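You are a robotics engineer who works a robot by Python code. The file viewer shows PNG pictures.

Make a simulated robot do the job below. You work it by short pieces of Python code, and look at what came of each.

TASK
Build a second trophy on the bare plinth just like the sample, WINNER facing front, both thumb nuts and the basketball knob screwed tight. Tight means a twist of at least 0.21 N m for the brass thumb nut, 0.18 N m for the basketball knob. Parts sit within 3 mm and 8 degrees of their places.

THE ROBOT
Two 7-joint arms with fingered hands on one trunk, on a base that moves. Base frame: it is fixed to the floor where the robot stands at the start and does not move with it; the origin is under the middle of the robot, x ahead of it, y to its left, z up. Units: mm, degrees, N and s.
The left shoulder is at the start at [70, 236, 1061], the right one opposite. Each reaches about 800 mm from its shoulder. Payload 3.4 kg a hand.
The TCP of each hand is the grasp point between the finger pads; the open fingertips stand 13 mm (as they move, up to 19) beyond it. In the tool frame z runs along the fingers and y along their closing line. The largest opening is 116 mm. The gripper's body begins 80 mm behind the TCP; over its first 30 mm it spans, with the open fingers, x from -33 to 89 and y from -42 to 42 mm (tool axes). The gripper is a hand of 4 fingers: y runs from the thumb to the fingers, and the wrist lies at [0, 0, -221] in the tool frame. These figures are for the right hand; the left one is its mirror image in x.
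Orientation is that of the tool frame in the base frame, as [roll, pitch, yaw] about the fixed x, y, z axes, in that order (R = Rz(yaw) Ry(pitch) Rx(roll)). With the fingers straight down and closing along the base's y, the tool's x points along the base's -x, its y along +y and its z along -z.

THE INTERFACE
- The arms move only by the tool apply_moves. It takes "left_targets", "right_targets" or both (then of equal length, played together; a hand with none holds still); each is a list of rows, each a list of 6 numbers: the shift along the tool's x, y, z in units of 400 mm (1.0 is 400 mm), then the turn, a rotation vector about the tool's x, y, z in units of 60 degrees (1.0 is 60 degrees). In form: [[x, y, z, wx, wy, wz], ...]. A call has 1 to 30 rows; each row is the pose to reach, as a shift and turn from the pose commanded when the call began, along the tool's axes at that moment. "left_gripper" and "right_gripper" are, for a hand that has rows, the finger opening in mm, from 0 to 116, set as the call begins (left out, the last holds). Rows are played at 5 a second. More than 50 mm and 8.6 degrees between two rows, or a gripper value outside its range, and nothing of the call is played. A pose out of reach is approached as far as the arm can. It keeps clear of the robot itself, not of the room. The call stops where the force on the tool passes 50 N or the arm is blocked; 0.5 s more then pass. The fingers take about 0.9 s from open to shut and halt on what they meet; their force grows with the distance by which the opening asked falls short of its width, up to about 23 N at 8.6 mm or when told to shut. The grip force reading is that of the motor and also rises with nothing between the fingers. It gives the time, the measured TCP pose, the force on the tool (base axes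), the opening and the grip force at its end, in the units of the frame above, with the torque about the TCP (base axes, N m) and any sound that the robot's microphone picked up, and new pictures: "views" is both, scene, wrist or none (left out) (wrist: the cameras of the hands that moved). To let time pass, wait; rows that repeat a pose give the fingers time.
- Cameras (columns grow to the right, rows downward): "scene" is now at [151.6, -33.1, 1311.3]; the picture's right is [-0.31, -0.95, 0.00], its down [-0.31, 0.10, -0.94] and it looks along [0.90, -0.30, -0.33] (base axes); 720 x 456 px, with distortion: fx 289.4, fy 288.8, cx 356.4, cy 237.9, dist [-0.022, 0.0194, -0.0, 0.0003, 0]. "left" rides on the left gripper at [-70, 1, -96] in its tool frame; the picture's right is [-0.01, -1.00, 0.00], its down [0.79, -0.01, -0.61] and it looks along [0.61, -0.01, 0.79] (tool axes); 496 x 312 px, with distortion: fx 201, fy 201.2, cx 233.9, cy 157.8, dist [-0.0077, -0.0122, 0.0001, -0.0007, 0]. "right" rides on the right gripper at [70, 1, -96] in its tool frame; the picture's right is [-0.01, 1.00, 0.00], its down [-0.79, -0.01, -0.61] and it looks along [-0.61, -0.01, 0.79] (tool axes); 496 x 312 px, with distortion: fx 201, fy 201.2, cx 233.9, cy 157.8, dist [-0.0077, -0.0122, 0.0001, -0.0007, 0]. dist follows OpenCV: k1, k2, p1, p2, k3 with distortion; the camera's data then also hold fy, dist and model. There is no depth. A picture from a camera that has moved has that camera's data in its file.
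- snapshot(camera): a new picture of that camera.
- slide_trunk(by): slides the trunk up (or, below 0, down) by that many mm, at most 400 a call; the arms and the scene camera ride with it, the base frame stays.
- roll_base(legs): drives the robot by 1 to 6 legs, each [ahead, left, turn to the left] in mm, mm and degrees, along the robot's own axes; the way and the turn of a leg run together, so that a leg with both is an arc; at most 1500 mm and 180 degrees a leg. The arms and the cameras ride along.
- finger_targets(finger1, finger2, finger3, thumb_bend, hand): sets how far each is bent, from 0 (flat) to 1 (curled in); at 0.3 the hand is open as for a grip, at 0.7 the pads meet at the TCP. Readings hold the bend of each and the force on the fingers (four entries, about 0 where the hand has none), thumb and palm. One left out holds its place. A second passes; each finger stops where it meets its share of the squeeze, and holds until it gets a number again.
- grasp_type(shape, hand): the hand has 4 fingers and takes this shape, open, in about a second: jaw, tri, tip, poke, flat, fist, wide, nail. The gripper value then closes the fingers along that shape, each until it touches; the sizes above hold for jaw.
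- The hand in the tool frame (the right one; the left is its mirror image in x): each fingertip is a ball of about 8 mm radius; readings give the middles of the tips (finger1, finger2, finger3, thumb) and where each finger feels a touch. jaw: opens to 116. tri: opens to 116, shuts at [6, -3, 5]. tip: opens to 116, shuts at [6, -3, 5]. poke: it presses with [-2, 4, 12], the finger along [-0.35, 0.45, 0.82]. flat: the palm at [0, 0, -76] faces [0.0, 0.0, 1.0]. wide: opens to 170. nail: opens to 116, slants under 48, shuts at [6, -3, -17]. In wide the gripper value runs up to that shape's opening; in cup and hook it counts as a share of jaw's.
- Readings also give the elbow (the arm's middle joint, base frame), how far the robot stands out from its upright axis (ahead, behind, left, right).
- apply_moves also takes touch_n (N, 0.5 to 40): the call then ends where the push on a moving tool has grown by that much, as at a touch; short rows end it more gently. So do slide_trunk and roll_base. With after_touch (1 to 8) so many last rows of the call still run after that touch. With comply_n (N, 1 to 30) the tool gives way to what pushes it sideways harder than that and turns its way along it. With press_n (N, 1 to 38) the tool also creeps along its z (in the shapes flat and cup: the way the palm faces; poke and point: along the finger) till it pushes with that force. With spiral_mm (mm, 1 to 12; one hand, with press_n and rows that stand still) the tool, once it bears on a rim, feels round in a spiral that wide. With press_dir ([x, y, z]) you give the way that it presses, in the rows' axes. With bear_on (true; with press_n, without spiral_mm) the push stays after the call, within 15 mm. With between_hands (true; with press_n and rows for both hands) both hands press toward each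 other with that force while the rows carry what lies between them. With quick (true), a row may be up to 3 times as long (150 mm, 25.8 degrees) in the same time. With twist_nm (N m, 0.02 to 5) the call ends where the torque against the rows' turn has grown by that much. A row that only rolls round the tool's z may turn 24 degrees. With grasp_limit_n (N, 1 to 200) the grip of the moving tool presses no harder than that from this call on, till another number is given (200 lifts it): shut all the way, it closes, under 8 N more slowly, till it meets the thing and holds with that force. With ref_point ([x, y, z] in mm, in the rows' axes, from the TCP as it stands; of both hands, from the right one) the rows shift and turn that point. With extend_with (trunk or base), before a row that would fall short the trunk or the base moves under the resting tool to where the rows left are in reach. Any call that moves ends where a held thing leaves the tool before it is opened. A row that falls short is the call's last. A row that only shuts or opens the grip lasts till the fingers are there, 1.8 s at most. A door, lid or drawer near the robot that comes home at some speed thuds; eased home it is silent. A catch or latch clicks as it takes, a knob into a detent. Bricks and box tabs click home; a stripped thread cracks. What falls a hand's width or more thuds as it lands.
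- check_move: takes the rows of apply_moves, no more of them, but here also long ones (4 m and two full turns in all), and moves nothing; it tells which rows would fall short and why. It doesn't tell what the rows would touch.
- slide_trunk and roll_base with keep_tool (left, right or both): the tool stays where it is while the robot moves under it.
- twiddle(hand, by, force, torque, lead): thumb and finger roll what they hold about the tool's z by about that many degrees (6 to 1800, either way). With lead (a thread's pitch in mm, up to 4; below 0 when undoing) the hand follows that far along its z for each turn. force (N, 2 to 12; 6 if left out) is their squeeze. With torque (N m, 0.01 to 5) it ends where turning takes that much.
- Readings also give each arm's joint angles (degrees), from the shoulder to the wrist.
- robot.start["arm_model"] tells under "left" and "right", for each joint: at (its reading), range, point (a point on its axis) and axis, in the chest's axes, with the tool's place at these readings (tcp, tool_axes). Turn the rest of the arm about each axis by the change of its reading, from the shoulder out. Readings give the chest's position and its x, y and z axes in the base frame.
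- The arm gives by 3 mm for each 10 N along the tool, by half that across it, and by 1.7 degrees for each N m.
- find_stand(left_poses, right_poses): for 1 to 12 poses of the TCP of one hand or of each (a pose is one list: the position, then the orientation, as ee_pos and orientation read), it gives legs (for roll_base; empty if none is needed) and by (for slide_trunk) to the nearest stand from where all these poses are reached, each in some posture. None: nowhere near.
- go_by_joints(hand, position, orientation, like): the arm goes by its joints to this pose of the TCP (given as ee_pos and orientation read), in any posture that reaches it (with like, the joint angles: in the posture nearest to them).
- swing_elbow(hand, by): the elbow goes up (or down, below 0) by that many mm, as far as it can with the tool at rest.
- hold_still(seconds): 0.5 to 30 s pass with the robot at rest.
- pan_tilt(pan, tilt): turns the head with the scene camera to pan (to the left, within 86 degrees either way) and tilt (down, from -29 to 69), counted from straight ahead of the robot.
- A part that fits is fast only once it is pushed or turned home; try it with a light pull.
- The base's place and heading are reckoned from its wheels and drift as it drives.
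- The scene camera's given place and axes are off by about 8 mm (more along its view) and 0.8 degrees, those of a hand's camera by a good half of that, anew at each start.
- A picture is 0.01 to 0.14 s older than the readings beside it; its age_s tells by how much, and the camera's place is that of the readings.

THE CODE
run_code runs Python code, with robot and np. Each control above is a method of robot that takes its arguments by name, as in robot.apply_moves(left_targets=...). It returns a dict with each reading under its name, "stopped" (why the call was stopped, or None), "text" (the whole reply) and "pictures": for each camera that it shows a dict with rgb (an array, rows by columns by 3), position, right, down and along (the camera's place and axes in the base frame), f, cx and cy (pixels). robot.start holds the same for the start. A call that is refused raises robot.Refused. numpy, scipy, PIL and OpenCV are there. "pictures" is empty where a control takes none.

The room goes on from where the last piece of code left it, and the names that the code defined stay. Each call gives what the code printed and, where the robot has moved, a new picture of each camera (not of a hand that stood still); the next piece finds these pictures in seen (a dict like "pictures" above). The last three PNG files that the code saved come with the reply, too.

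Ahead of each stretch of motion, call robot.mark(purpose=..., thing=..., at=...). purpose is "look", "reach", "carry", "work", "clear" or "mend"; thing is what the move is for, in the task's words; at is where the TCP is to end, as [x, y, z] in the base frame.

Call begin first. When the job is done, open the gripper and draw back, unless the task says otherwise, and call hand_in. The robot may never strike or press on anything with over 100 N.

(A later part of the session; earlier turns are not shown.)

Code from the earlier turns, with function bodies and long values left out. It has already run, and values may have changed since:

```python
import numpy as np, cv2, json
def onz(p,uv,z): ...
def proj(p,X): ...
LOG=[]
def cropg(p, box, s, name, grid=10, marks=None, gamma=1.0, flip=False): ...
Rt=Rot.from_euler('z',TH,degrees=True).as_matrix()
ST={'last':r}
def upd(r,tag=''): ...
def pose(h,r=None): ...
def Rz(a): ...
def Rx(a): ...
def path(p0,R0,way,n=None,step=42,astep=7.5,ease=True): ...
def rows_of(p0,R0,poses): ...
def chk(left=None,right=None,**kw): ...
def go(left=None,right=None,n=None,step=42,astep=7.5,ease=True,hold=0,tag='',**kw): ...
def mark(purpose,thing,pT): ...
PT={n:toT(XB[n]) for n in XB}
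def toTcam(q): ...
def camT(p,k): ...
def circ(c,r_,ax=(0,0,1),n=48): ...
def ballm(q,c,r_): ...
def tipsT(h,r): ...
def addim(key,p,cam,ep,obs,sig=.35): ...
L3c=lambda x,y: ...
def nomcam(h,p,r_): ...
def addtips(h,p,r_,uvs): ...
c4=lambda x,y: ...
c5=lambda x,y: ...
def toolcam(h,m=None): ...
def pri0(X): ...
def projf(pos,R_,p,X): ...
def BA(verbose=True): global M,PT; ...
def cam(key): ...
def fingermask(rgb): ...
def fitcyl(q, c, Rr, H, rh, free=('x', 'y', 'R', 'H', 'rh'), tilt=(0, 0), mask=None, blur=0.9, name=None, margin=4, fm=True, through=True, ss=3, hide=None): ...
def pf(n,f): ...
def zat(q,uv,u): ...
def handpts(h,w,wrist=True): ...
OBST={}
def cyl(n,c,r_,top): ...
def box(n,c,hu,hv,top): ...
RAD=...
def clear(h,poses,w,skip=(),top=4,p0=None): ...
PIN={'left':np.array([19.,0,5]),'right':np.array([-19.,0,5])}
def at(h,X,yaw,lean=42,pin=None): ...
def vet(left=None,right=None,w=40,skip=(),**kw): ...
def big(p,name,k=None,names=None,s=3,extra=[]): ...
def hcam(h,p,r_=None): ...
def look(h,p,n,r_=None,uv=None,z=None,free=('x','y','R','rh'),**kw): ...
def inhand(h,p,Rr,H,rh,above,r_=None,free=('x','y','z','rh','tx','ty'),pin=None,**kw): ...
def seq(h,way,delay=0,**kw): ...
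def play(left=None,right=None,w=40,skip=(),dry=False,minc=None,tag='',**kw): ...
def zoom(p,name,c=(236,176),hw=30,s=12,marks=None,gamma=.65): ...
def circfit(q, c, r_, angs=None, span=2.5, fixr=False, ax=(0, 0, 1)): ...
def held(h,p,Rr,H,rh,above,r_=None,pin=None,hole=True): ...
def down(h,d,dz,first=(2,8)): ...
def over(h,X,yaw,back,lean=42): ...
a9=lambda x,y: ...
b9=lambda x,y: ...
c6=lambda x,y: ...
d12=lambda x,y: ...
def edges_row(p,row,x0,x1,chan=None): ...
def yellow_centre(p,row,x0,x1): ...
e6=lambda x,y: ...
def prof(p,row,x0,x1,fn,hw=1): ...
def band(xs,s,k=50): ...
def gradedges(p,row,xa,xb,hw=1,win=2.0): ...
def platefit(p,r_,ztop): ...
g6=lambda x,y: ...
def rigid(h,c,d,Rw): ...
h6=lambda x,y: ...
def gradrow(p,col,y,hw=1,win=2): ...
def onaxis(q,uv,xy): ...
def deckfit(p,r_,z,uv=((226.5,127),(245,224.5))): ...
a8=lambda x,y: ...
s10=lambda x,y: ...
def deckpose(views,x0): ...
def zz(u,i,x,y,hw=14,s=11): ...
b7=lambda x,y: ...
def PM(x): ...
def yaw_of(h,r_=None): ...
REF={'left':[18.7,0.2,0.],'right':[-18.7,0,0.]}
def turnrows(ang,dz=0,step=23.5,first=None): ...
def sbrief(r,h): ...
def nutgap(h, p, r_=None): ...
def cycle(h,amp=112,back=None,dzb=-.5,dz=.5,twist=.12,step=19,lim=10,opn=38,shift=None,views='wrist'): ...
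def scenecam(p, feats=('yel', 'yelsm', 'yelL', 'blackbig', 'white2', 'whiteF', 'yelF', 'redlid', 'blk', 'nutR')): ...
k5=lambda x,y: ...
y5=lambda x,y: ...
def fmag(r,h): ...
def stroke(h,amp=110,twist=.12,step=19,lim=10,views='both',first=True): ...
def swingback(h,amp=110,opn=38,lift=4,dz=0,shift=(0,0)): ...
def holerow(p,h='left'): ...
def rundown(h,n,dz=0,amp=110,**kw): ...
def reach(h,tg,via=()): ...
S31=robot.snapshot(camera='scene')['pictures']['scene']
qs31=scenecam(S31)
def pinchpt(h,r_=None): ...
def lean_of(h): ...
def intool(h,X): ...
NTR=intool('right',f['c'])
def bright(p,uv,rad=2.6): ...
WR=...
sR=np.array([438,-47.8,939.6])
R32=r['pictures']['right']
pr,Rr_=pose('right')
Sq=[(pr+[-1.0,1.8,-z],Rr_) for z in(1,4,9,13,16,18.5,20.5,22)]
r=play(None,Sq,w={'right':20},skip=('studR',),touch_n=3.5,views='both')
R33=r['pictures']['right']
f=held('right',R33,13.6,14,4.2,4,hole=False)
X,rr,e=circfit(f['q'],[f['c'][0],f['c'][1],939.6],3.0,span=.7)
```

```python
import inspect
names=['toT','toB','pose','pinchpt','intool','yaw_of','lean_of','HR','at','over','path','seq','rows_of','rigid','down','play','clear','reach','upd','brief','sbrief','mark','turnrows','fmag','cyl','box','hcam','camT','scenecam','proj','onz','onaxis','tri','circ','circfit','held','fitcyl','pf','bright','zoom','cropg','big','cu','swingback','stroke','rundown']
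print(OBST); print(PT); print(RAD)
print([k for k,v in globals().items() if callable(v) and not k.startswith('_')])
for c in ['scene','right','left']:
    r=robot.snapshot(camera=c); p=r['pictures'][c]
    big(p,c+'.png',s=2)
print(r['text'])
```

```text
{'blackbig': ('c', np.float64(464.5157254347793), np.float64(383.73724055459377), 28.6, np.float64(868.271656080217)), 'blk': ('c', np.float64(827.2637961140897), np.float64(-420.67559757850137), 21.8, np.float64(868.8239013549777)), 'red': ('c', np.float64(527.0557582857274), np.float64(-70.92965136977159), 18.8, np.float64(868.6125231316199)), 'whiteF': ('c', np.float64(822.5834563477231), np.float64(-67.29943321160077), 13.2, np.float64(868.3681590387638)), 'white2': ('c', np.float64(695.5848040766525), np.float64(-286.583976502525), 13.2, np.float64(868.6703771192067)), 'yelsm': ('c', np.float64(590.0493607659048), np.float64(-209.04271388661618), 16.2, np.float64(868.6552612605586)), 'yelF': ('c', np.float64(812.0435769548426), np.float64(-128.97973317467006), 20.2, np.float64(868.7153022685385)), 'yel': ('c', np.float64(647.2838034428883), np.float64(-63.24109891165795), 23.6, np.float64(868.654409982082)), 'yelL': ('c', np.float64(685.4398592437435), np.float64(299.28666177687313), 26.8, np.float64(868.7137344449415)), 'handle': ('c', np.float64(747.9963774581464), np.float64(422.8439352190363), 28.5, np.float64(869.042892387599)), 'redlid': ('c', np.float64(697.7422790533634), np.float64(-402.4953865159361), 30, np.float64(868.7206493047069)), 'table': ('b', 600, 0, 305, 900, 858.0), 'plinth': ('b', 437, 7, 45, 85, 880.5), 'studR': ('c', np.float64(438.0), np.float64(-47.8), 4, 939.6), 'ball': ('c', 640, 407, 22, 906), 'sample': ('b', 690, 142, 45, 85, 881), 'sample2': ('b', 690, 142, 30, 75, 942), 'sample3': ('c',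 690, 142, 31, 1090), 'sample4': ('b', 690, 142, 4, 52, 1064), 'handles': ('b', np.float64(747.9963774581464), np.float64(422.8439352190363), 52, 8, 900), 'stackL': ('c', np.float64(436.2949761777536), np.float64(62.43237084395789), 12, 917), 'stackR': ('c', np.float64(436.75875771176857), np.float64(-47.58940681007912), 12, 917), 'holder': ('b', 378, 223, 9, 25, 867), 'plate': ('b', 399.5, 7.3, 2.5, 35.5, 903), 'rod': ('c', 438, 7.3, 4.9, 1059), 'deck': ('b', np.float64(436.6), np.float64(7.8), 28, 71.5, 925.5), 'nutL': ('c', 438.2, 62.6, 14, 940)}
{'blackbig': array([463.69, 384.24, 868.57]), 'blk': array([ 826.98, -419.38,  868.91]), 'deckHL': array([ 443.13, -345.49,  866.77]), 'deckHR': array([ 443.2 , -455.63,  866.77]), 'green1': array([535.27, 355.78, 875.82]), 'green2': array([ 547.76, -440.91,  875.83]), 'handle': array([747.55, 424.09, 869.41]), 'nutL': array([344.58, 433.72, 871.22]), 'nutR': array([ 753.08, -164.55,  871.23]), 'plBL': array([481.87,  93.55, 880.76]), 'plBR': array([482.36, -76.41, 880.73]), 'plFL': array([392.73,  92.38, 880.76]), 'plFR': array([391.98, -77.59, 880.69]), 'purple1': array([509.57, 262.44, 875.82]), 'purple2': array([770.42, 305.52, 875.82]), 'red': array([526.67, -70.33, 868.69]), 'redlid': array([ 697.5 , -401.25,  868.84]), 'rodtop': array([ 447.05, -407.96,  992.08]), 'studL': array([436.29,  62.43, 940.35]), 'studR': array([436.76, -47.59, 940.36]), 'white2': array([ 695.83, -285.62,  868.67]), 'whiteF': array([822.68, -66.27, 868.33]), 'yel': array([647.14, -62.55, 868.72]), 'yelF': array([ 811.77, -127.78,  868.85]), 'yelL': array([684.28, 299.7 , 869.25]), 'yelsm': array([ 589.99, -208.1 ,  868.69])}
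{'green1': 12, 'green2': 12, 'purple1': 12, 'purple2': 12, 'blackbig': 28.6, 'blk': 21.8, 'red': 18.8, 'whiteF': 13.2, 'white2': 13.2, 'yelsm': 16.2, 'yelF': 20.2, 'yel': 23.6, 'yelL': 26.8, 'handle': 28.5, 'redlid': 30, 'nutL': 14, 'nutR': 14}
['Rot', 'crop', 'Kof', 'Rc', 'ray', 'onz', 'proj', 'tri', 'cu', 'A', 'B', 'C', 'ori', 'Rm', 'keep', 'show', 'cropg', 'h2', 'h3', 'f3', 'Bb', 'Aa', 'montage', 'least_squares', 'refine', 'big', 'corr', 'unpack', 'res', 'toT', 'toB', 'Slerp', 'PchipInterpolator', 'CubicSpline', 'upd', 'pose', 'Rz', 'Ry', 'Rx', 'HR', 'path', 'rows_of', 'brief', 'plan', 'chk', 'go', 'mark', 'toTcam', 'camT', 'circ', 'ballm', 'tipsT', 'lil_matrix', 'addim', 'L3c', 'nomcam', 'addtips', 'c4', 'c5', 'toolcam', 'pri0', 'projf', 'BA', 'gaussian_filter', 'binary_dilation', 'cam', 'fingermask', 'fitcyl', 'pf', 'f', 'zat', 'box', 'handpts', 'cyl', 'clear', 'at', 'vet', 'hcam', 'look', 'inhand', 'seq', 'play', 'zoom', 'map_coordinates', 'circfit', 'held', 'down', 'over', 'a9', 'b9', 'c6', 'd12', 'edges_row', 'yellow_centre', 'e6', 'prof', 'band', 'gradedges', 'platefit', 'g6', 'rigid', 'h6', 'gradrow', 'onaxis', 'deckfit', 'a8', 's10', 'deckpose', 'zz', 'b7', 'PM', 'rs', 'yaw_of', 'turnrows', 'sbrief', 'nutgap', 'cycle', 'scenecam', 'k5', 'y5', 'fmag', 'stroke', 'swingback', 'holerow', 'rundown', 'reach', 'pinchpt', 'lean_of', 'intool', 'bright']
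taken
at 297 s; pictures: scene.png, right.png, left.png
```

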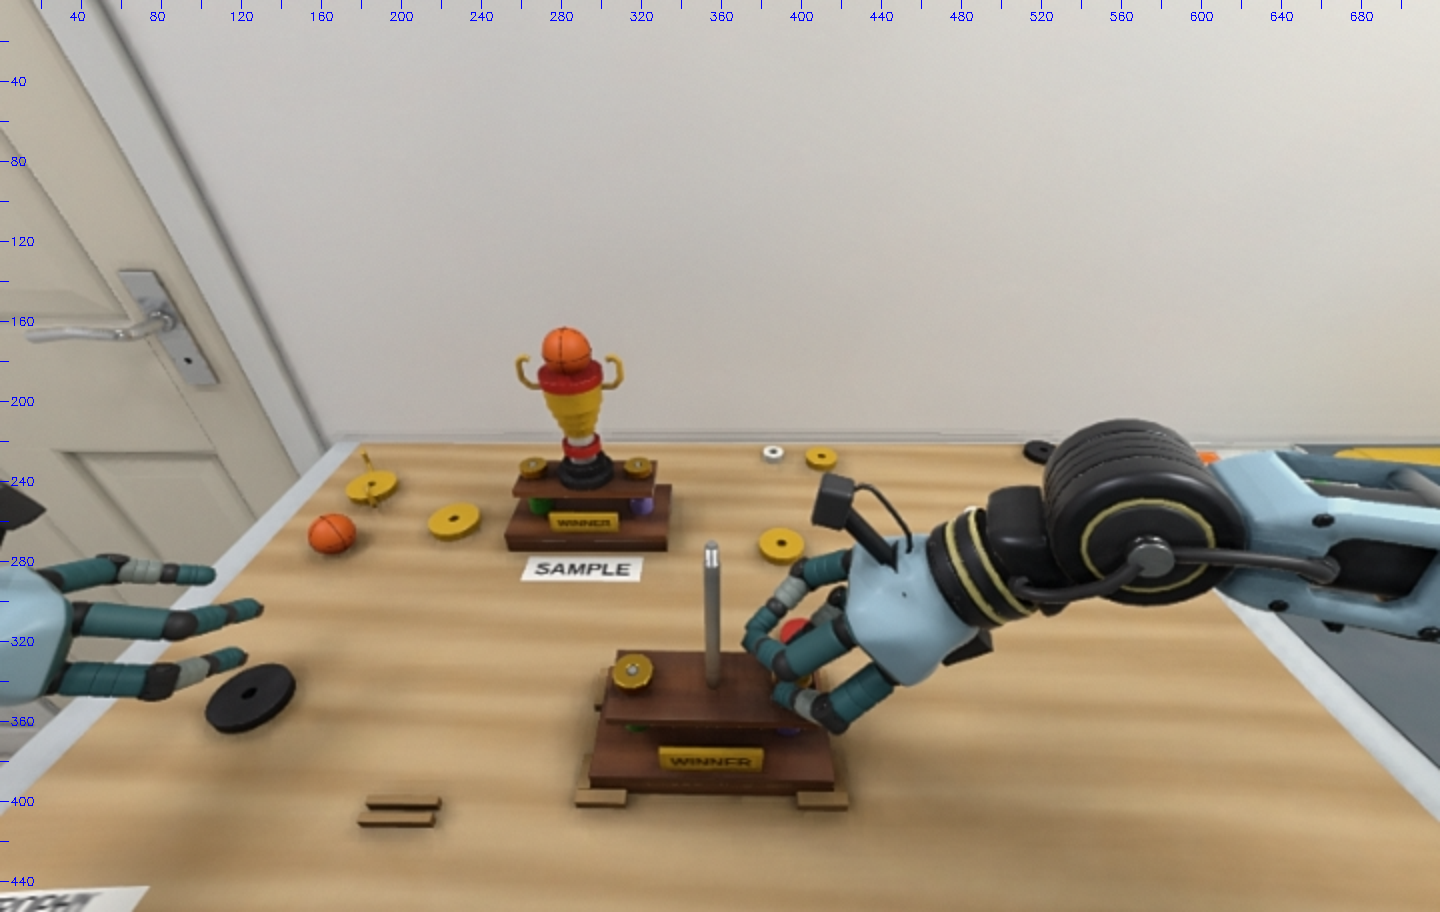

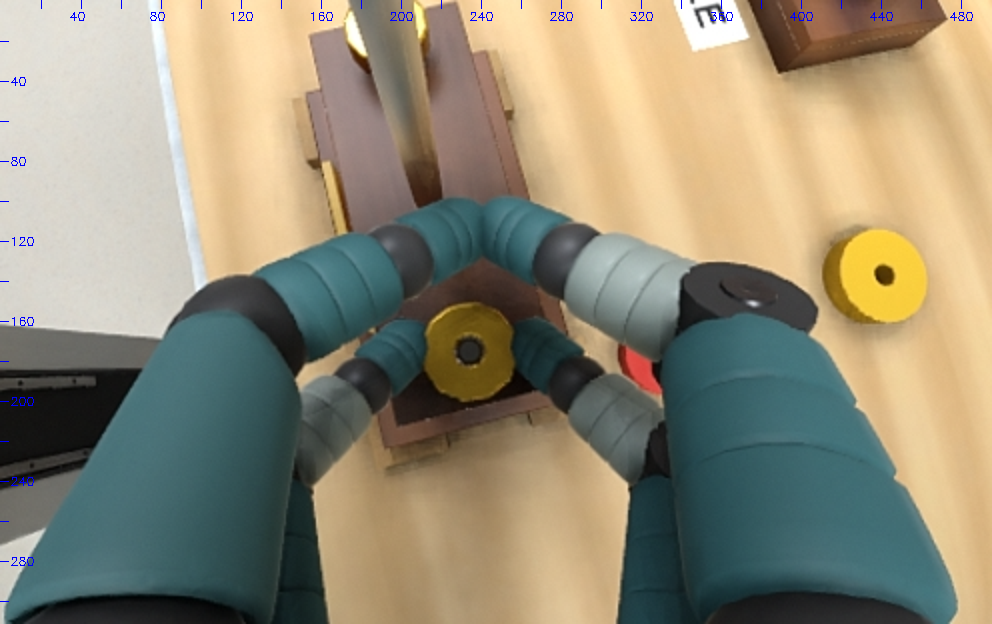

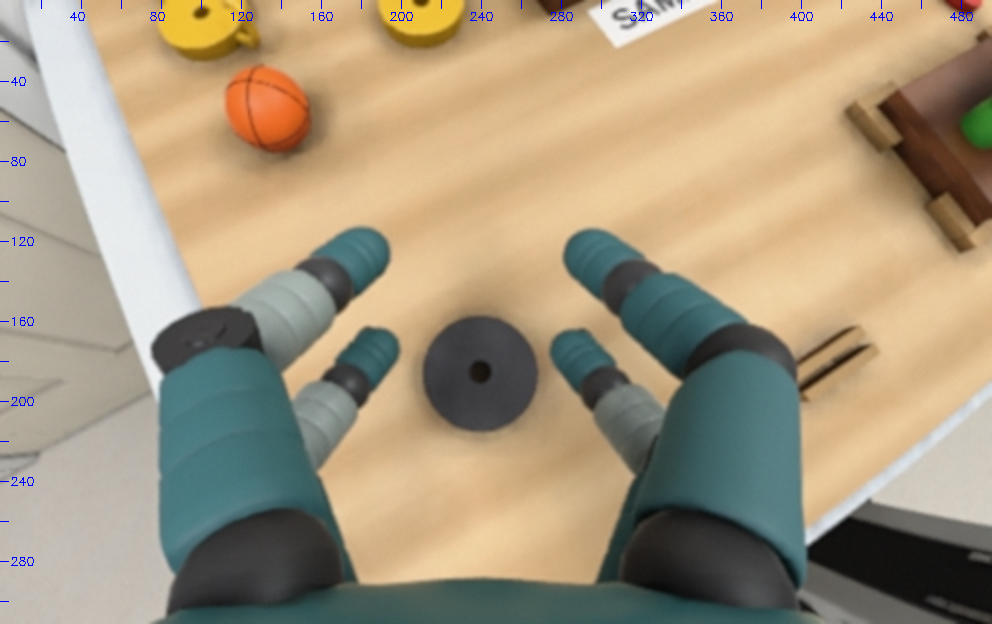

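```python
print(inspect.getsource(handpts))
print(len(LOG))
for i,(tag,r) in list(enumerate(LOG))[-62:]:
    if 'left_ee_pos' not in r: continue
    s='%d t%.0f '%(i,r['time_s'])
    for h in('left','right'):
        p,R_=pose(h,r); s+='| %s ref %s yaw %.0f lean %.0f w %.0f F %s '%(h[0],np.round(p+R_@REF[h],1),yaw_of(h,r),np.degrees(np.arccos(-R_[2,2])),r[h+'_width'],np.round(np.array(r[h+'_wrist_force'])@Rt,1))
    print(s,str(r['stopped'])[:30])
print(ST['last']['text'])
```

```text
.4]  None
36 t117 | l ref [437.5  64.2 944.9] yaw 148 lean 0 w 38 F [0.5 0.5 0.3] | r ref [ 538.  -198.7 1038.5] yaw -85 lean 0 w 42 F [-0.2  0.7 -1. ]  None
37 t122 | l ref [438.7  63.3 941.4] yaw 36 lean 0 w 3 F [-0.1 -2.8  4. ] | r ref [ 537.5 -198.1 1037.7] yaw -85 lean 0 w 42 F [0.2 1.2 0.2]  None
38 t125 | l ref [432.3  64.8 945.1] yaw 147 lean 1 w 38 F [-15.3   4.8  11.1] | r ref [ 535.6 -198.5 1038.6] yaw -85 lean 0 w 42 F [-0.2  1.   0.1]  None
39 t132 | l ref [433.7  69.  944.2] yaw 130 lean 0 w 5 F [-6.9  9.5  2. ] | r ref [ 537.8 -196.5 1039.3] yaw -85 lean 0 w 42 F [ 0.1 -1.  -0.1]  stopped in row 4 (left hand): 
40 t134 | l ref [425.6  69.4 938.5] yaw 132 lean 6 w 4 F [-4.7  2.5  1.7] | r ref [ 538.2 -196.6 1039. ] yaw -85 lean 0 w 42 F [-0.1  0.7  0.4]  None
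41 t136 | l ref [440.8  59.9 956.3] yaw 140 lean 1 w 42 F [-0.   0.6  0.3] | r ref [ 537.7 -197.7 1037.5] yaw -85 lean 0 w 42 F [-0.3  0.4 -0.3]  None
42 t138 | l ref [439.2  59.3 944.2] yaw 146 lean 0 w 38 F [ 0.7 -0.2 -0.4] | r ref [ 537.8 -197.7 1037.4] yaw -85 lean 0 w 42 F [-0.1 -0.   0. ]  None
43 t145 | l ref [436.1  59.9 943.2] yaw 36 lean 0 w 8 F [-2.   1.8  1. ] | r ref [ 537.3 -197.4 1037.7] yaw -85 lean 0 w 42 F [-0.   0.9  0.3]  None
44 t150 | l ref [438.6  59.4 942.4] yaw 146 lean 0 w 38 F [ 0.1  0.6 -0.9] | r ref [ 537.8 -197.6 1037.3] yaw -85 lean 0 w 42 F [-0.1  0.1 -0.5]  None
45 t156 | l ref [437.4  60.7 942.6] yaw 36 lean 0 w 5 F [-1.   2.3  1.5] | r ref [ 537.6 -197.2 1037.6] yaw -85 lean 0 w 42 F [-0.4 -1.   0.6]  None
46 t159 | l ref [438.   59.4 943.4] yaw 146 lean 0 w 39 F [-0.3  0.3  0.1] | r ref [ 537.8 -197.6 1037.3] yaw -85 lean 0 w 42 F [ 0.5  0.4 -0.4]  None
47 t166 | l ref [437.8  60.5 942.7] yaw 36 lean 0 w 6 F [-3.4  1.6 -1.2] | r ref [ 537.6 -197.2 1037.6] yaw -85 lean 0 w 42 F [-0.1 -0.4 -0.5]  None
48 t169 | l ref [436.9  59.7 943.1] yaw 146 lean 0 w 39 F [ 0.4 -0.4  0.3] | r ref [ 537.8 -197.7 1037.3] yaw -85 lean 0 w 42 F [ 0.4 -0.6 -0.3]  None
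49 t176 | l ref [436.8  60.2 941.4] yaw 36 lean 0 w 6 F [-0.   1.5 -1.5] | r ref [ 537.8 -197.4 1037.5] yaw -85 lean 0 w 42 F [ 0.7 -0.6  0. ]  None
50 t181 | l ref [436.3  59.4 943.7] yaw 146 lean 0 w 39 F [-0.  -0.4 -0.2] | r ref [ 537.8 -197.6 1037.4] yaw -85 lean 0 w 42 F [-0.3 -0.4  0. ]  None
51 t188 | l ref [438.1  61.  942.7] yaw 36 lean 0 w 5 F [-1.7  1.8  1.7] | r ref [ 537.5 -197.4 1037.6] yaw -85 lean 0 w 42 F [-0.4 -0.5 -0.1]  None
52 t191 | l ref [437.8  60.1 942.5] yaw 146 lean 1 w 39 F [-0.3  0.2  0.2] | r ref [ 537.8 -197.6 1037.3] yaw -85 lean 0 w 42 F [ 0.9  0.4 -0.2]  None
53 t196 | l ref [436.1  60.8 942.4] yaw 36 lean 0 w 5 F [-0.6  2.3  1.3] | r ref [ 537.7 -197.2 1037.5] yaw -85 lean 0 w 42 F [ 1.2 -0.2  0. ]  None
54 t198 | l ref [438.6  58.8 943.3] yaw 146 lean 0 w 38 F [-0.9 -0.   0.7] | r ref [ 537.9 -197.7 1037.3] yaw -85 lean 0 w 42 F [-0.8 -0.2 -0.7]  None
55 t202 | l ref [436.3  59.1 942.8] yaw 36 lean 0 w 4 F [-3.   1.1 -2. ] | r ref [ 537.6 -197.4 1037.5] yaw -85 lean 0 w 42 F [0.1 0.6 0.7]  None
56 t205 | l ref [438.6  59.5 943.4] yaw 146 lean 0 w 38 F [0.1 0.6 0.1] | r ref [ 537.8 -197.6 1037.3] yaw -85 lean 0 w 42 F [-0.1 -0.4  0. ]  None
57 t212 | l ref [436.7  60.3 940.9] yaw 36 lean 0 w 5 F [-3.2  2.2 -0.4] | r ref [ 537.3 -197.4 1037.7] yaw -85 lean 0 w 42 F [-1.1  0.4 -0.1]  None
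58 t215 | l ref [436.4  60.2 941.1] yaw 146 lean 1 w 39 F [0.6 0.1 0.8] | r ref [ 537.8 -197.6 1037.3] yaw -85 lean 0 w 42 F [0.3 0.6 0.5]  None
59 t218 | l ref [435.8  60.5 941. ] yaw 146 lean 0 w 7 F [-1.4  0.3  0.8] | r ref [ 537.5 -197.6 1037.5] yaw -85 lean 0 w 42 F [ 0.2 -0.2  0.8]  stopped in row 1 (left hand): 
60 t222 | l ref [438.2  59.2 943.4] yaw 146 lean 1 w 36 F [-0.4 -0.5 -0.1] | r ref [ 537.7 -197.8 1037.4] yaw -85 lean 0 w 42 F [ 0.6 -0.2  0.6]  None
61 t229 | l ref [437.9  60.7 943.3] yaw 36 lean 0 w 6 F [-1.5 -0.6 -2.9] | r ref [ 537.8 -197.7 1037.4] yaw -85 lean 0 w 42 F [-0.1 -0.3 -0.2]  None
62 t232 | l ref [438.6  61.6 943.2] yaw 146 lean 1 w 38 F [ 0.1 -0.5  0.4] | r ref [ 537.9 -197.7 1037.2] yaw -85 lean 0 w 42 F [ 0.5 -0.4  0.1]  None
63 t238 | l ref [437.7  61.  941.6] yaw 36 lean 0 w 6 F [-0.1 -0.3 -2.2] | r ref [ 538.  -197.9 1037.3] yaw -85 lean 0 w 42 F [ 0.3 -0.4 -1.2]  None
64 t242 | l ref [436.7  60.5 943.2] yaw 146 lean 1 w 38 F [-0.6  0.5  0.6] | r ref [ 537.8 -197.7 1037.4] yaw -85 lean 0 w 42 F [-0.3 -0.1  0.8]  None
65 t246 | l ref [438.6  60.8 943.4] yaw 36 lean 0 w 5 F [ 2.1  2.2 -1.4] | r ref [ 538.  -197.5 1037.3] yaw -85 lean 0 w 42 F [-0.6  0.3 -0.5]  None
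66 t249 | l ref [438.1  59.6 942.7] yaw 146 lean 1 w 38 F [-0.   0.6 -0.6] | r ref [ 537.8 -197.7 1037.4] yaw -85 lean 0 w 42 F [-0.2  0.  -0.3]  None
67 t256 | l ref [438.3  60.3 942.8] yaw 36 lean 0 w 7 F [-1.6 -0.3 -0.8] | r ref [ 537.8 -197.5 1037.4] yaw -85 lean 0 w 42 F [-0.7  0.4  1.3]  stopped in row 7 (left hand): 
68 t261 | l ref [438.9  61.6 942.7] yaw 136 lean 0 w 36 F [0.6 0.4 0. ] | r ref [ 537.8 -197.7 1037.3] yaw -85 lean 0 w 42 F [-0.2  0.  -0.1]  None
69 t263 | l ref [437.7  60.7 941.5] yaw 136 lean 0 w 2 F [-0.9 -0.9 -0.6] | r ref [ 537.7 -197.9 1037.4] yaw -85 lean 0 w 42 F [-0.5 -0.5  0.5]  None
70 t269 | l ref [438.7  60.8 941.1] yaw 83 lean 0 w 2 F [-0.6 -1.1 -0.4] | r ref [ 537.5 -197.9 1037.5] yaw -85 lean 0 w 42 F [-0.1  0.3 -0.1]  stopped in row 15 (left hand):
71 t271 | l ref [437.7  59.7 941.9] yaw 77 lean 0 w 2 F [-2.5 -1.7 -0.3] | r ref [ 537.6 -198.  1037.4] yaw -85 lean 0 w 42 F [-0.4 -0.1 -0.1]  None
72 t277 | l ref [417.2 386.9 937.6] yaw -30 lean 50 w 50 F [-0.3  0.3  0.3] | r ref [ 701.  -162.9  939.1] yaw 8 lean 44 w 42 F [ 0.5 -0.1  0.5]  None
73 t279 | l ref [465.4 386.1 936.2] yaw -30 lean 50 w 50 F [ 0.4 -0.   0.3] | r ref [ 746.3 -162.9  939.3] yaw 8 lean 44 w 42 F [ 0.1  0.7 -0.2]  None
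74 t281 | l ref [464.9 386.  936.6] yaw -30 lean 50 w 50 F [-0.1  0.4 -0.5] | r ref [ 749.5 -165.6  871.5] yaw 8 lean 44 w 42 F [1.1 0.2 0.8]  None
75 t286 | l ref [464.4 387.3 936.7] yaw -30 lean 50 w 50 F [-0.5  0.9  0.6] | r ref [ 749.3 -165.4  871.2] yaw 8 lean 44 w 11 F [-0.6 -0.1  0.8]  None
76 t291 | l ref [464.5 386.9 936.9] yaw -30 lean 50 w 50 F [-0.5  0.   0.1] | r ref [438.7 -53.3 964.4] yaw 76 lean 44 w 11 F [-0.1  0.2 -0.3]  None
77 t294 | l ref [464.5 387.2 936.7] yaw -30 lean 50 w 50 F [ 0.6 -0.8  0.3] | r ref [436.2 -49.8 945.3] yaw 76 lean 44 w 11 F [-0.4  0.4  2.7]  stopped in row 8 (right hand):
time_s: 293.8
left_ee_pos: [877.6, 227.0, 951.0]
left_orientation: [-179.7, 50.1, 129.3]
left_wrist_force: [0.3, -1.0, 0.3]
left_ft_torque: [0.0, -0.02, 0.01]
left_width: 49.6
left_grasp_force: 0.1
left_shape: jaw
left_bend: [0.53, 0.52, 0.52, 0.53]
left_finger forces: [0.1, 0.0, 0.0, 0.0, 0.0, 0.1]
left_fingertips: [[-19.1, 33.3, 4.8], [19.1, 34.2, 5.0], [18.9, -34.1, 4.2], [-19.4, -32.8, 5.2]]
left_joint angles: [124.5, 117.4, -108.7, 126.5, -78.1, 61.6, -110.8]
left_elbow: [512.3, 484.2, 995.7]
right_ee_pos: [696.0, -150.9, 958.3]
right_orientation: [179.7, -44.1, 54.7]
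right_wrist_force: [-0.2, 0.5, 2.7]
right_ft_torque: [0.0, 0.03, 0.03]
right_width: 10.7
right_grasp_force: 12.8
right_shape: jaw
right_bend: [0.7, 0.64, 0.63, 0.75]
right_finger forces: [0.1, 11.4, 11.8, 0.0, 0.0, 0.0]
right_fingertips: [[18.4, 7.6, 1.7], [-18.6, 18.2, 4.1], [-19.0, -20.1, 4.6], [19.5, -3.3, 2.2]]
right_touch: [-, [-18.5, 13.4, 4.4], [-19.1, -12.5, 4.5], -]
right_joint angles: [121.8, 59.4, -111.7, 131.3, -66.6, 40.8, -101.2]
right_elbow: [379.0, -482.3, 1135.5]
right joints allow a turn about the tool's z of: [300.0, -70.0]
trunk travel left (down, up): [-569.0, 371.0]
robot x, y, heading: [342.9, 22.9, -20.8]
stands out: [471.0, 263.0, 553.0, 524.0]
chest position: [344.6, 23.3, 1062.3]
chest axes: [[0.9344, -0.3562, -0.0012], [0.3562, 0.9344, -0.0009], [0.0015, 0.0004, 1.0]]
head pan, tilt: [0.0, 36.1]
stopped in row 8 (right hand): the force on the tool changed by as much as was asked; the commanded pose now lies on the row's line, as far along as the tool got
at 297 s; pictures: none, as the robot has not moved
```

```python
for i,(tag,r) in list(enumerate(LOG))[22:38]:
    if 'left_ee_pos' not in r: continue
    h='left'; p,R_=pose(h,r)
    print(i,'t%.0f'%r['time_s'],'ref',np.round(p+R_@REF[h],1),'pin',np.round(p+R_@PIN[h],1),'yaw %.0f lean %.0f w %.0f'%(yaw_of(h,r),np.degrees(np.arccos(-R_[2,2])),r[h+'_width']),np.round(np.array(r[h+'_wrist_force'])@Rt,1),r[h+'_joint angles'],r.get('left_touch'),str(r['stopped'])[:30])
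print(robot.start['arm_model']['right'])
```

```text
22 t76 ref [376.4 242.6 882.5] pin [376.2 242.9 877.5] yaw -90 lean 0 w 36 [ 0.3 -0.1 -0.1] [116.5, 65.6, -109.6, 128.4, -79.1, 87.0, -119.6] None None
23 t78 ref [376.5 243.1 882.1] pin [376.4 243.4 877.1] yaw -90 lean 0 w 3 [-0.4 -0.9  0.1] [116.5, 65.7, -109.6, 128.3, -79.2, 87.0, -119.7] [[-18.1, 2.7, 3.5], [19.1, 4.3, 2.6], [18.0, 0.1, 3.1], [-19.1, -0.2, 2.9]] None
24 t80 ref [387.3  23.6 917. ] pin [387.1  23.9 912. ] yaw -90 lean 0 w 2 [ 0.   0.  -0.2] [116.4, 19.4, -102.2, 105.5, -67.0, 81.1, -98.6] [[-19.4, 2.7, 3.7], [19.3, 3.5, 2.8], [17.9, 0.0, 3.5], [-18.7, -0.9, 2.9]] None
25 t82 ref [399.3  30.8 907.1] pin [399.1  31.1 902.1] yaw -89 lean 1 w 2 [-0.1 -0.3  0. ] [115.3, 20.0, -103.5, 104.8, -68.7, 80.2, -99.0] [[-18.1, 3.7, 4.7], [20.0, 3.7, 3.2], [17.7, 0.4, 3.2], [-18.2, -1.0, 4.3]] None
26 t83 ref [397.3  29.3 896.4] pin [397.2  29.6 891.4] yaw -89 lean 1 w 2 [-0.4 -1.2  5.4] [114.4, 19.9, -104.1, 105.2, -69.9, 79.1, -98.6] [[-18.0, 3.5, 4.5], [19.0, 3.4, 3.2], [18.5, -0.4, 2.9], [-19.1, -0.7, 3.2]] None
27 t91 ref [343.5 433.4 911.3] pin [343.4 433.  906.3] yaw 45 lean 0 w 42 [-0.   0.1 -0.1] [131.0, 97.7, -114.6, 114.5, -87.8, 106.8, -26.5] None None
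28 t92 ref [343.6 433.1 911.5] pin [343.5 432.8 906.5] yaw 45 lean 0 w 42 [0.4 0.  0.2] [131.0, 97.7, -114.6, 114.5, -87.8, 106.8, -26.5] None None
29 t94 ref [344.4 432.1 873. ] pin [344.4 431.8 868. ] yaw 45 lean 0 w 42 [0.4 0.8 2.6] [126.7, 99.6, -116.9, 116.7, -91.5, 100.7, -26.5] [None, None, [22.0, -31.2, 14.4], None] None
30 t98 ref [344.4 432.1 872.3] pin [344.4 431.8 867.3] yaw 45 lean 0 w 6 [0.3 0.3 1. ] [131.4, 100.4, -121.2, 116.8, -92.3, 101.5, -26.7] [None, [18.5, 13.4, 4.2], [18.5, -13.0, 3.9], None] None
31 t99 ref [344.5 432.  872.4] pin [344.4 431.7 867.4] yaw 45 lean 0 w 6 [0.1 1.  0. ] [131.4, 100.4, -121.2, 116.8, -92.3, 101.5, -26.7] [None, [17.7, 12.8, 4.1], [19.6, -12.7, 3.4], None] None
32 t101 ref [344.4 432.  872.4] pin [344.3 431.6 867.4] yaw 45 lean 0 w 6 [-0.1 -0.3 -0.4] [131.4, 100.4, -121.2, 116.8, -92.4, 101.5, -26.7] [None, [18.6, 13.7, 3.9], [18.9, -13.1, 3.9], None] None
33 t109 ref [436.1  63.9 969.1] pin [436.4  63.9 964.1] yaw 146 lean 0 w 5 [-0.6  0.3  0.6] [131.0, 27.9, -112.8, 103.5, -55.7, 81.6, 121.9] [None, [18.7, 13.0, 3.4], [19.2, -12.7, 3.3], None] None
34 t111 ref [437.4  62.9 948.4] pin [437.7  62.9 943.4] yaw 146 lean 0 w 5 [-0.9 -1.6  1.2] [129.3, 27.8, -114.1, 104.8, -57.7, 79.0, 122.6] [None, [19.3, 12.2, 2.7], [18.9, -12.6, 2.8], None] None
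35 t114 ref [436.9  63.  945.1] pin [436.7  62.7 940.1] yaw 36 lean 0 w 5 [-1.1 -1.   3.3] [114.1, 28.7, -100.1, 97.2, -68.7, 89.3, 12.5] [None, [17.5, 12.7, 3.0], [18.7, -13.4, 2.9], None] None
36 t117 ref [437.5  64.2 944.9] pin [437.9  64.3 939.9] yaw 148 lean 0 w 38 [0.5 0.5 0.3] [126.7, 28.5, -111.8, 105.0, -59.9, 80.3, 125.9] None None
37 t122 ref [438.7  63.3 941.4] pin [438.6  63.  936.4] yaw 36 lean 0 w 3 [-0.1 -2.8  4. ] [112.3, 29.2, -98.3, 97.5, -70.5, 90.0, 13.1] [None, [19.2, 14.6, 4.4], [18.1, -13.4, 3.6], None] None
{'at': [126.19, 49.28, -87.85, 97.07, -60.93, 115.22, 144.85], 'range': [[-66.0, 170.0], [-23.0, 147.0], [-147.0, 147.0], [2.0, 144.0], [-164.0, 164.0], [-115.0, 115.0], [-172.0, 172.0]], 'point': [[67.0, -168.6, 0.4], [67.0, -235.5, 0.4], [110.1, -297.7, 32.2], [227.6, -424.0, 120.0], [294.9, -371.4, 174.2], [402.0, -218.5, 262.5], [402.2, -218.6, 207.5]], 'axis': [[0.0, -1.0, 0.0006], [0.5928, -0.0005, -0.8054], [0.5254, -0.7577, 0.3871], [-0.6152, -0.024, 0.788], [0.5186, 0.7405, 0.4275], [-0.8179, 0.5754, -0.0045], [0.0046, -0.0013, -1.0]], 'slides': [False, False, False, False, False, False, False], 'tcp': [403.0, -218.8, 41.1], 'tool_axes': [[-1.0, -0.0005, -0.0046], [-0.0005, 1.0, -0.0013], [0.0046, -0.0013, -1.0]]}
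at 297 s; pictures: none, as the robot has not moved
```

```python
h='right'
NR=np.array([436.0,-48.2])
cyl('nutRon',NR,14,946.5)
p0,R0=pose(h); pn=pinchpt(h); print(pn)
way=[at(h,pn+[-3,-12,16],75,44),
     at(h,[432,-105,985],55,32),
     at(h,[445,-115,985],10,12),
     at(h,[452,-80,975],-28,0),
     at(h,[NR[0],NR[1],957],-34,0)]
S=seq(h,way,delay=2)
play(right=S,w=40,dry=True,skip=('nutRon','studR'))
print(clear(h,S[4:],40,p0=S[3],top=5))
for p,R_ in S: print(np.round(p+R_@PIN[h]),end=' ')
```

```text
[437.06 -46.6  941.49]
right clear [('deck', (7.6, 1, [-19.0, -28.0, 5.0])), ('rod', (10.5, 19, [-19.0, -48.0, -47.0])), ('stackR', (20.9, 1, [-19.0, -28.0, 5.0]))]
20 rows; hands apart 324 ['every row is in reach']
[('nutRon', (9.2, 15, [-19.0, 28.0, 5.0])), ('rod', (10.5, 15, [-19.0, -48.0, -47.0])), ('studR', (20.2, 15, [-19.0, -28.0, 5.0])), ('deck', (23.2, 15, [-19.0, -28.0, 5.0])), ('stackR', (34.4, 15, [-19.0, -28.0, 5.0]))]
[437. -47. 941.] [437. -47. 941.] [434. -60. 958.] [433. -79. 972.] [432. -94. 981.] [ 432. -104.  985.] [ 432. -109.  985.] [ 434. -112.  986.] [ 436. -114.  986.] [ 439. -116.  986.] [ 441. -116.  986.] [ 444. -116.  985.] [ 445. -115.  985.] [ 446. -112.  984.] [ 448. -107.  984.] [ 449. -101.  982.] [451. -93. 980.] [452. -83. 976.] [442. -60. 964.] [436. -48. 957.]
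at 299 s; pictures: scene
```

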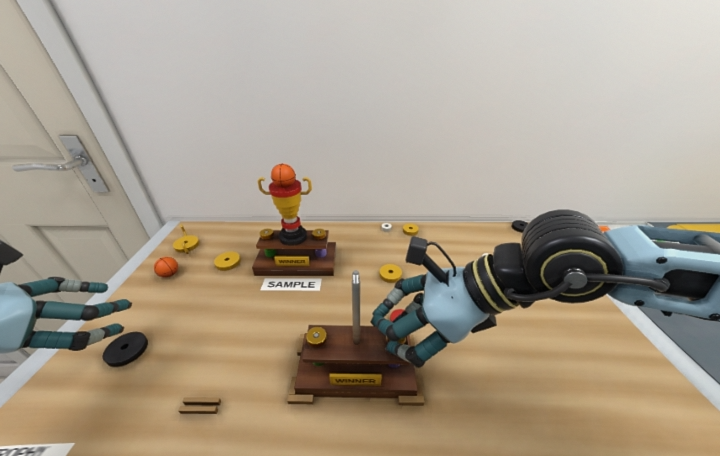

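```python
way=[at(h,pn+[-3,-12,16],75,44),
     at(h,[432,-100,980],55,32),
     at(h,[445,-110,980],10,12),
     at(h,[448,-80,972],-30,0)]
S=seq(h,way,delay=1,ease=False)
S+=path(*S[-1],[at(h,[NR[0]+3,NR[1]-8,963],-34,0),at(h,[NR[0],NR[1],957],-34,0)],step=16)
mark('reach','brass thumb nut',S[-1][0])
r=play(right=S,w=40,skip=('nutRon','studR'),minc=6,right_gripper=40,views='both')
sbrief(r,h)
zoom(r['pictures']['right'],'a.png',(236,185),45,8)
```

```text
right clear [('deck', (7.6, 0, [-19.0, -28.0, 5.0])), ('rod', (10.5, 20, [-19.0, -48.0, -47.0])), ('stackR', (20.9, 0, [-19.0, -28.0, 5.0]))]
21 rows; hands apart 324 ['every row is in reach']
t 304.3 stopped: None
  right T [453.3  -60.74 962.5 ] z [-0.007, -0.001, -1.0] w 39.6 gf 0.1 F [ 0.6   0.12 -0.3 ] Tq [ 0.    0.   -0.01] ff [0.0, 0.0, 0.0, 0.1, 0.0, 0.0]
   tips [[19.3, 28.1, 5.4], [-18.1, 28.2, 4.9], [-20.2, -27.2, 4.2], [18.5, -28.0, 4.6]] q [137.9, 22.8, -120.6, 105.0, -48.3, 74.7, 8.0]
   ["right joints allow a turn about the tool's z of: [190.0, -190.0]"]
t 304.3 yaw -33.8 axis [437.77 -50.32 962.6 ] F [ 0.6   0.12 -0.3 ] Taxis [0.003, 0.005, -0.002] tipsB [28.2, 4.9] [-27.2, 4.2] ff [0.0, 0.0] []
at 304 s; pictures: scene, right, a.png
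```

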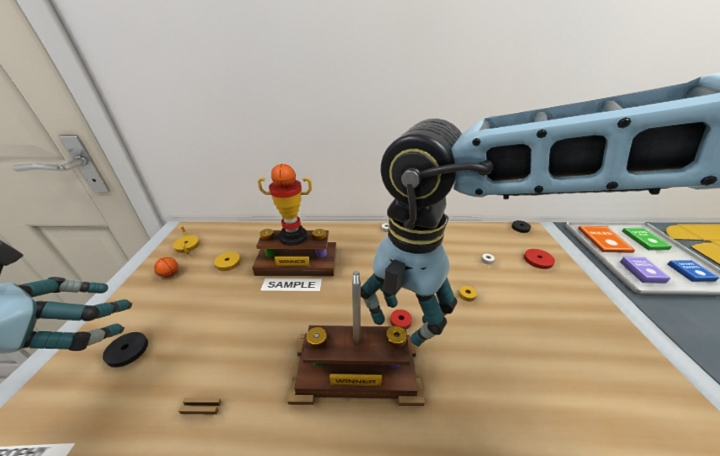

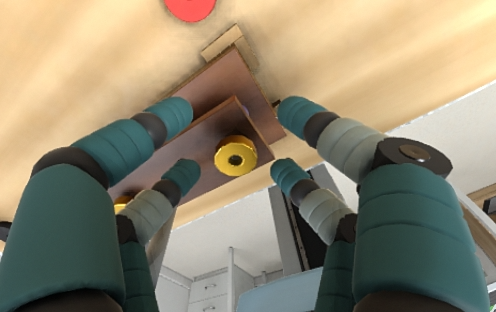

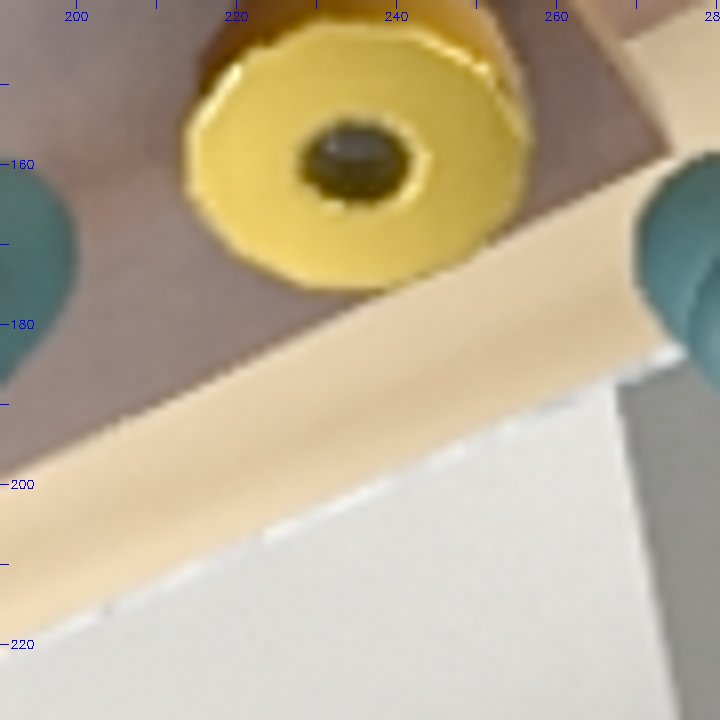

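```python
q=hcam('right',seen['right'])
c0=onz(q,(235,159),946.5); print(c0)
c,rr,e=circfit(q,c0,14,span=2.5,angs=None); o=q['position']; c3=o+(c-o)*14/rr
print(c,rr,e,c3,'tool',intool('right',c3),intool('right',c))
b,rb,e=circfit(q,c,4.6,span=1.2); print(b,rb,e)
zoom(seen['right'],'a.png',(236,165),35,10,marks=[proj(q,circ(c,rr)),proj(q,circ(b,rb))])
# same measurement on the left hand's pictures, for scale
for i in (44,46,66,68):
    rr_=LOG[i][1]
    if 'left' in rr_['pictures']:
        ql=hcam('left',rr_['pictures']['left'],rr_); p,R_=pose('left',rr_)
        c1,r1,e1=circfit(ql,np.r_[(p+R_@REF['left'])[:2]+[0,1],939 if i>60 else 943],14,span=2.5); o=ql['position']; print(i,c1,r1,e1,o+(c1-o)*14/r1)
```

```text
[438.31 -50.61 946.5 ]
[437.42 -50.32 946.5 ] 13.386949948448184 0.11803628138450772 [434.41 -48.36 941.97] tool [-22.48   0.13  20.65] [-18.91   0.11  16.1 ]
[437.63 -50.12 946.5 ] 4.31241608556785 0.07497110515714023
44 [439.46  59.97 943.  ] 13.768802880761395 0.13861975998560608 [440.78  59.12 941.38]
46 [439.23  59.05 943.  ] 13.803159202580142 0.1184436332062789 [440.36  58.32 941.62]
66 [438.96  58.88 939.  ] 13.935026975736449 0.09767716986712927 [439.33  58.63 938.54]
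68 [439.61  59.9  939.  ] 13.92761148379767 0.08291792899867899 [439.97  59.56 938.48]
at 304 s; pictures: a.png
```

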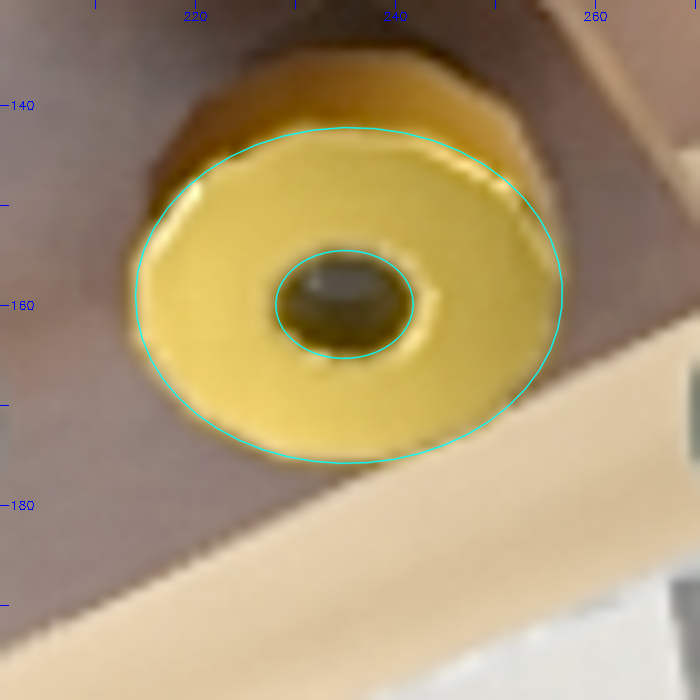

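```python
qs=camT(seen['scene'],'S')
for n,c in (('L',[438,62.6,938.5]),('R',[438,-47.8,944])):
    f=fitcyl(qs,np.array(c,float),14,8,4.3,free=('x','y'),through=False,fm=True,name=n+'.png'); pf(n,f); print(onaxis(qs,f['uv'],c))
cropg(seen['scene'],(290,310,430,400),8,'a.png')
```

```text
L c [439.07  61.2  938.5 ] R 14.00 H 8.00 rh 4.30 tx 0.00 ty 0.00 b 0.38 rms 8.31
[438.39  61.03 939.46]
R c [437.94 -50.07 944.  ] R 14.00 H 8.00 rh 4.30 tx 0.00 ty 0.00 b 0.46 rms 10.90
[437.55 -49.99 944.55]
at 304 s; pictures: L.png, R.png, a.png
```

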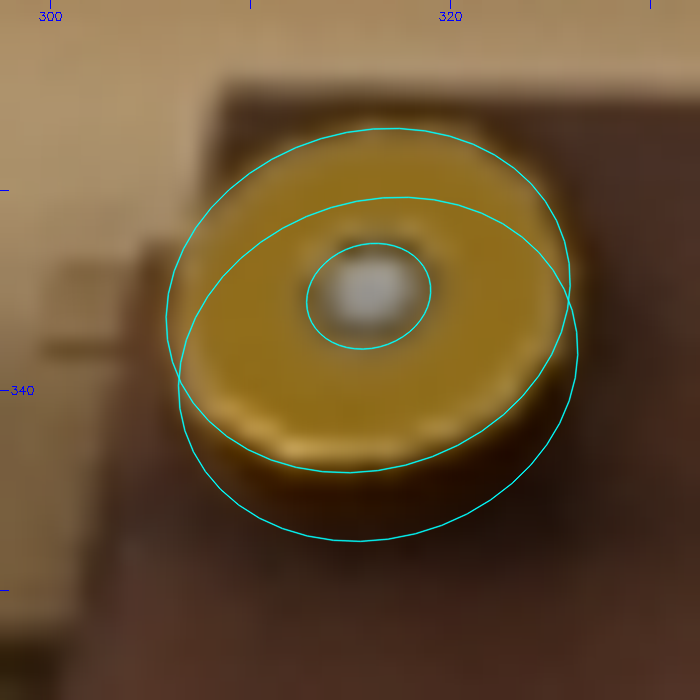

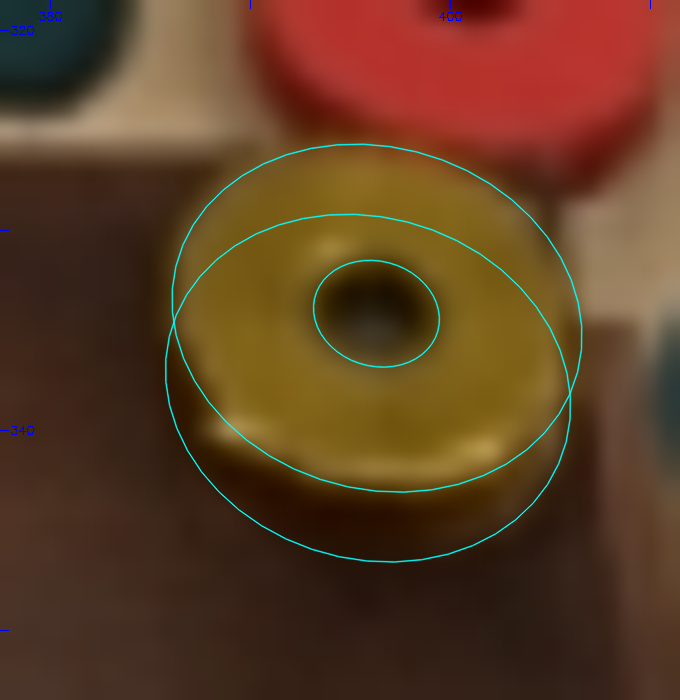

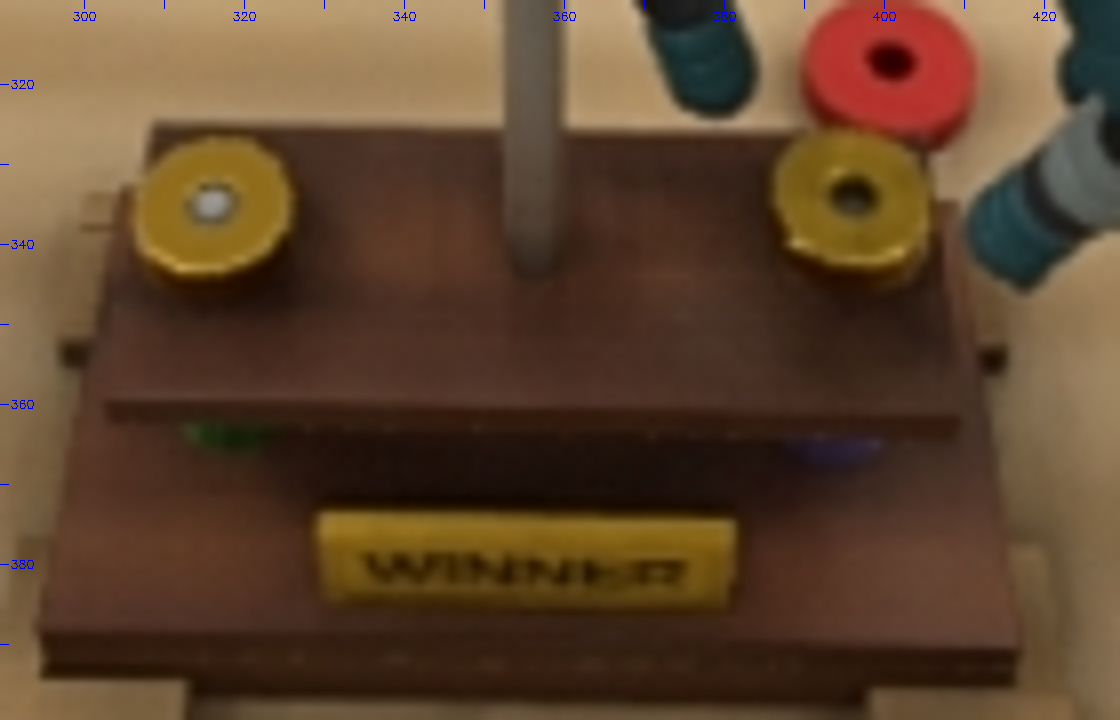

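```python
h='right'
p,R_=pose(h); c=p+R_@REF[h]; d=np.array([436.2,-49.5])-c[:2]
S=down(h,d,c[2]-946.5)
mark('reach','brass thumb nut',S[-1][0])
r=upd(robot.apply_moves(right_targets=rows_of(p,R_,S),views='wrist')); sbrief(r,h)
q=hcam(h,r['pictures'][h]); c1,r1,e1=circfit(q,np.array([436,-49.3,944.3]),14,span=2.5); print(c1,r1,e1,intool(h,c1))
zoom(r['pictures'][h],'a.png',(236,175),45,8,marks=[proj(q,circ(c1,r1))])
```

```text
t 305.5 yaw -33.8 axis [435.46 -48.74 946.9 ] F [0.32 0.55 0.  ] Taxis [0.011, -0.028, 0.002] tipsB [28.2, 4.9] [-27.2, 4.2] ff [0.0, 0.0] []
[435.48 -48.77 944.3 ] 13.69442582016075 0.12455346387947483 [-18.65  -0.01   2.6 ]
at 305 s; pictures: scene, right, a.png
```

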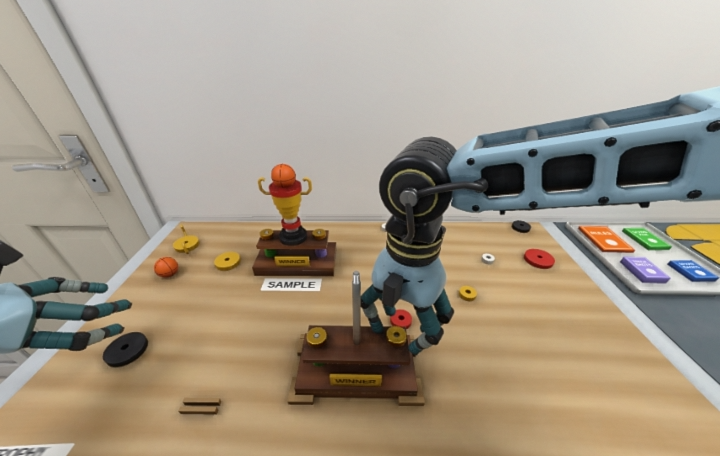

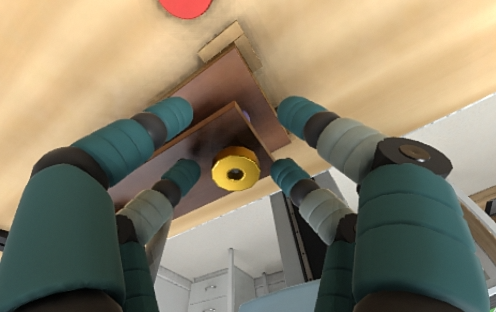

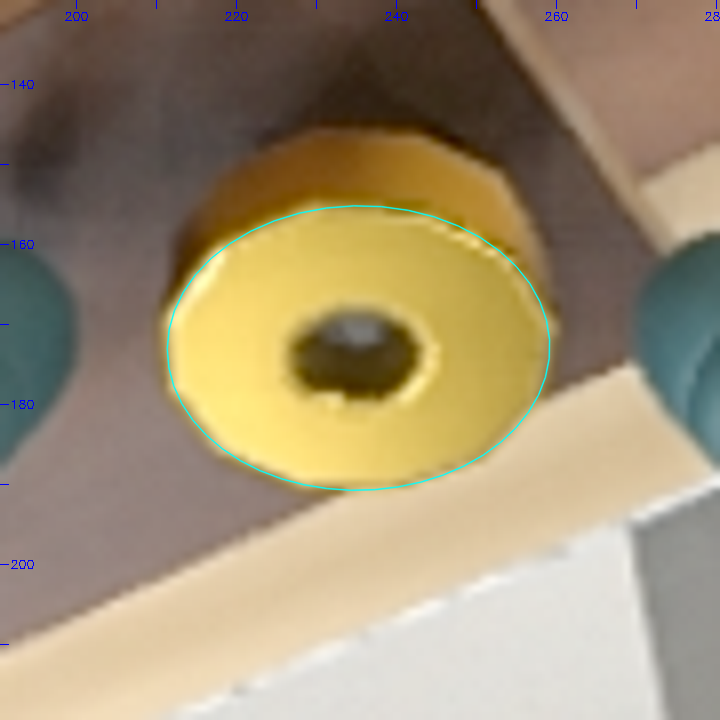

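```python
p,R_=pose(h); tg=rigid(h,p+R_@REF[h],[0,0,-2],Rz(-110))
print(clear(h,path(p,R_,[rigid(h,p+R_@REF[h],[0,0,-2],Rz(-a)) for a in (20,40,60,80,100,111)]),40,skip=('nutRon','studR')))
mark('work','brass thumb nut',tg[0])
z=1.2/400
rows=[[0,0,z,0,0,0]]*3+[[0,0,z+x[2],0,0,x[5]] for x in turnrows(110,step=8.5)]
r=upd(robot.apply_moves(right_targets=rows,right_gripper=0,ref_point=REF[h],grasp_limit_n=10,press_n=3,twist_nm=.12,views='both')); sbrief(r,h); print(r['right_touch'])
zoom(r['pictures'][h],'a.png',(236,175),45,8)
```

```text
[('deck', (6.0, 13, [-19.0, -28.0, 5.0])), ('rod', (11.2, 0, [-19.0, -48.0, -47.0])), ('stackR', (18.6, 5, [-19.0, -28.0, 5.0])), ('plate', (30.4, 12, [-19.0, 28.0, 5.0]))]
t 309.3 yaw -144.3 axis [437.03 -48.98 944.1 ] F [4.13 1.79 2.4 ] Taxis [-0.038, 0.011, 0.038] tipsB [17.5, 4.4] [-20.1, 5.3] ff [8.9, 10.5] []
[None, [-19.6, 11.8, 3.8], [-17.8, -13.8, 5.0], None]
at 309 s; pictures: scene, right, a.png
```

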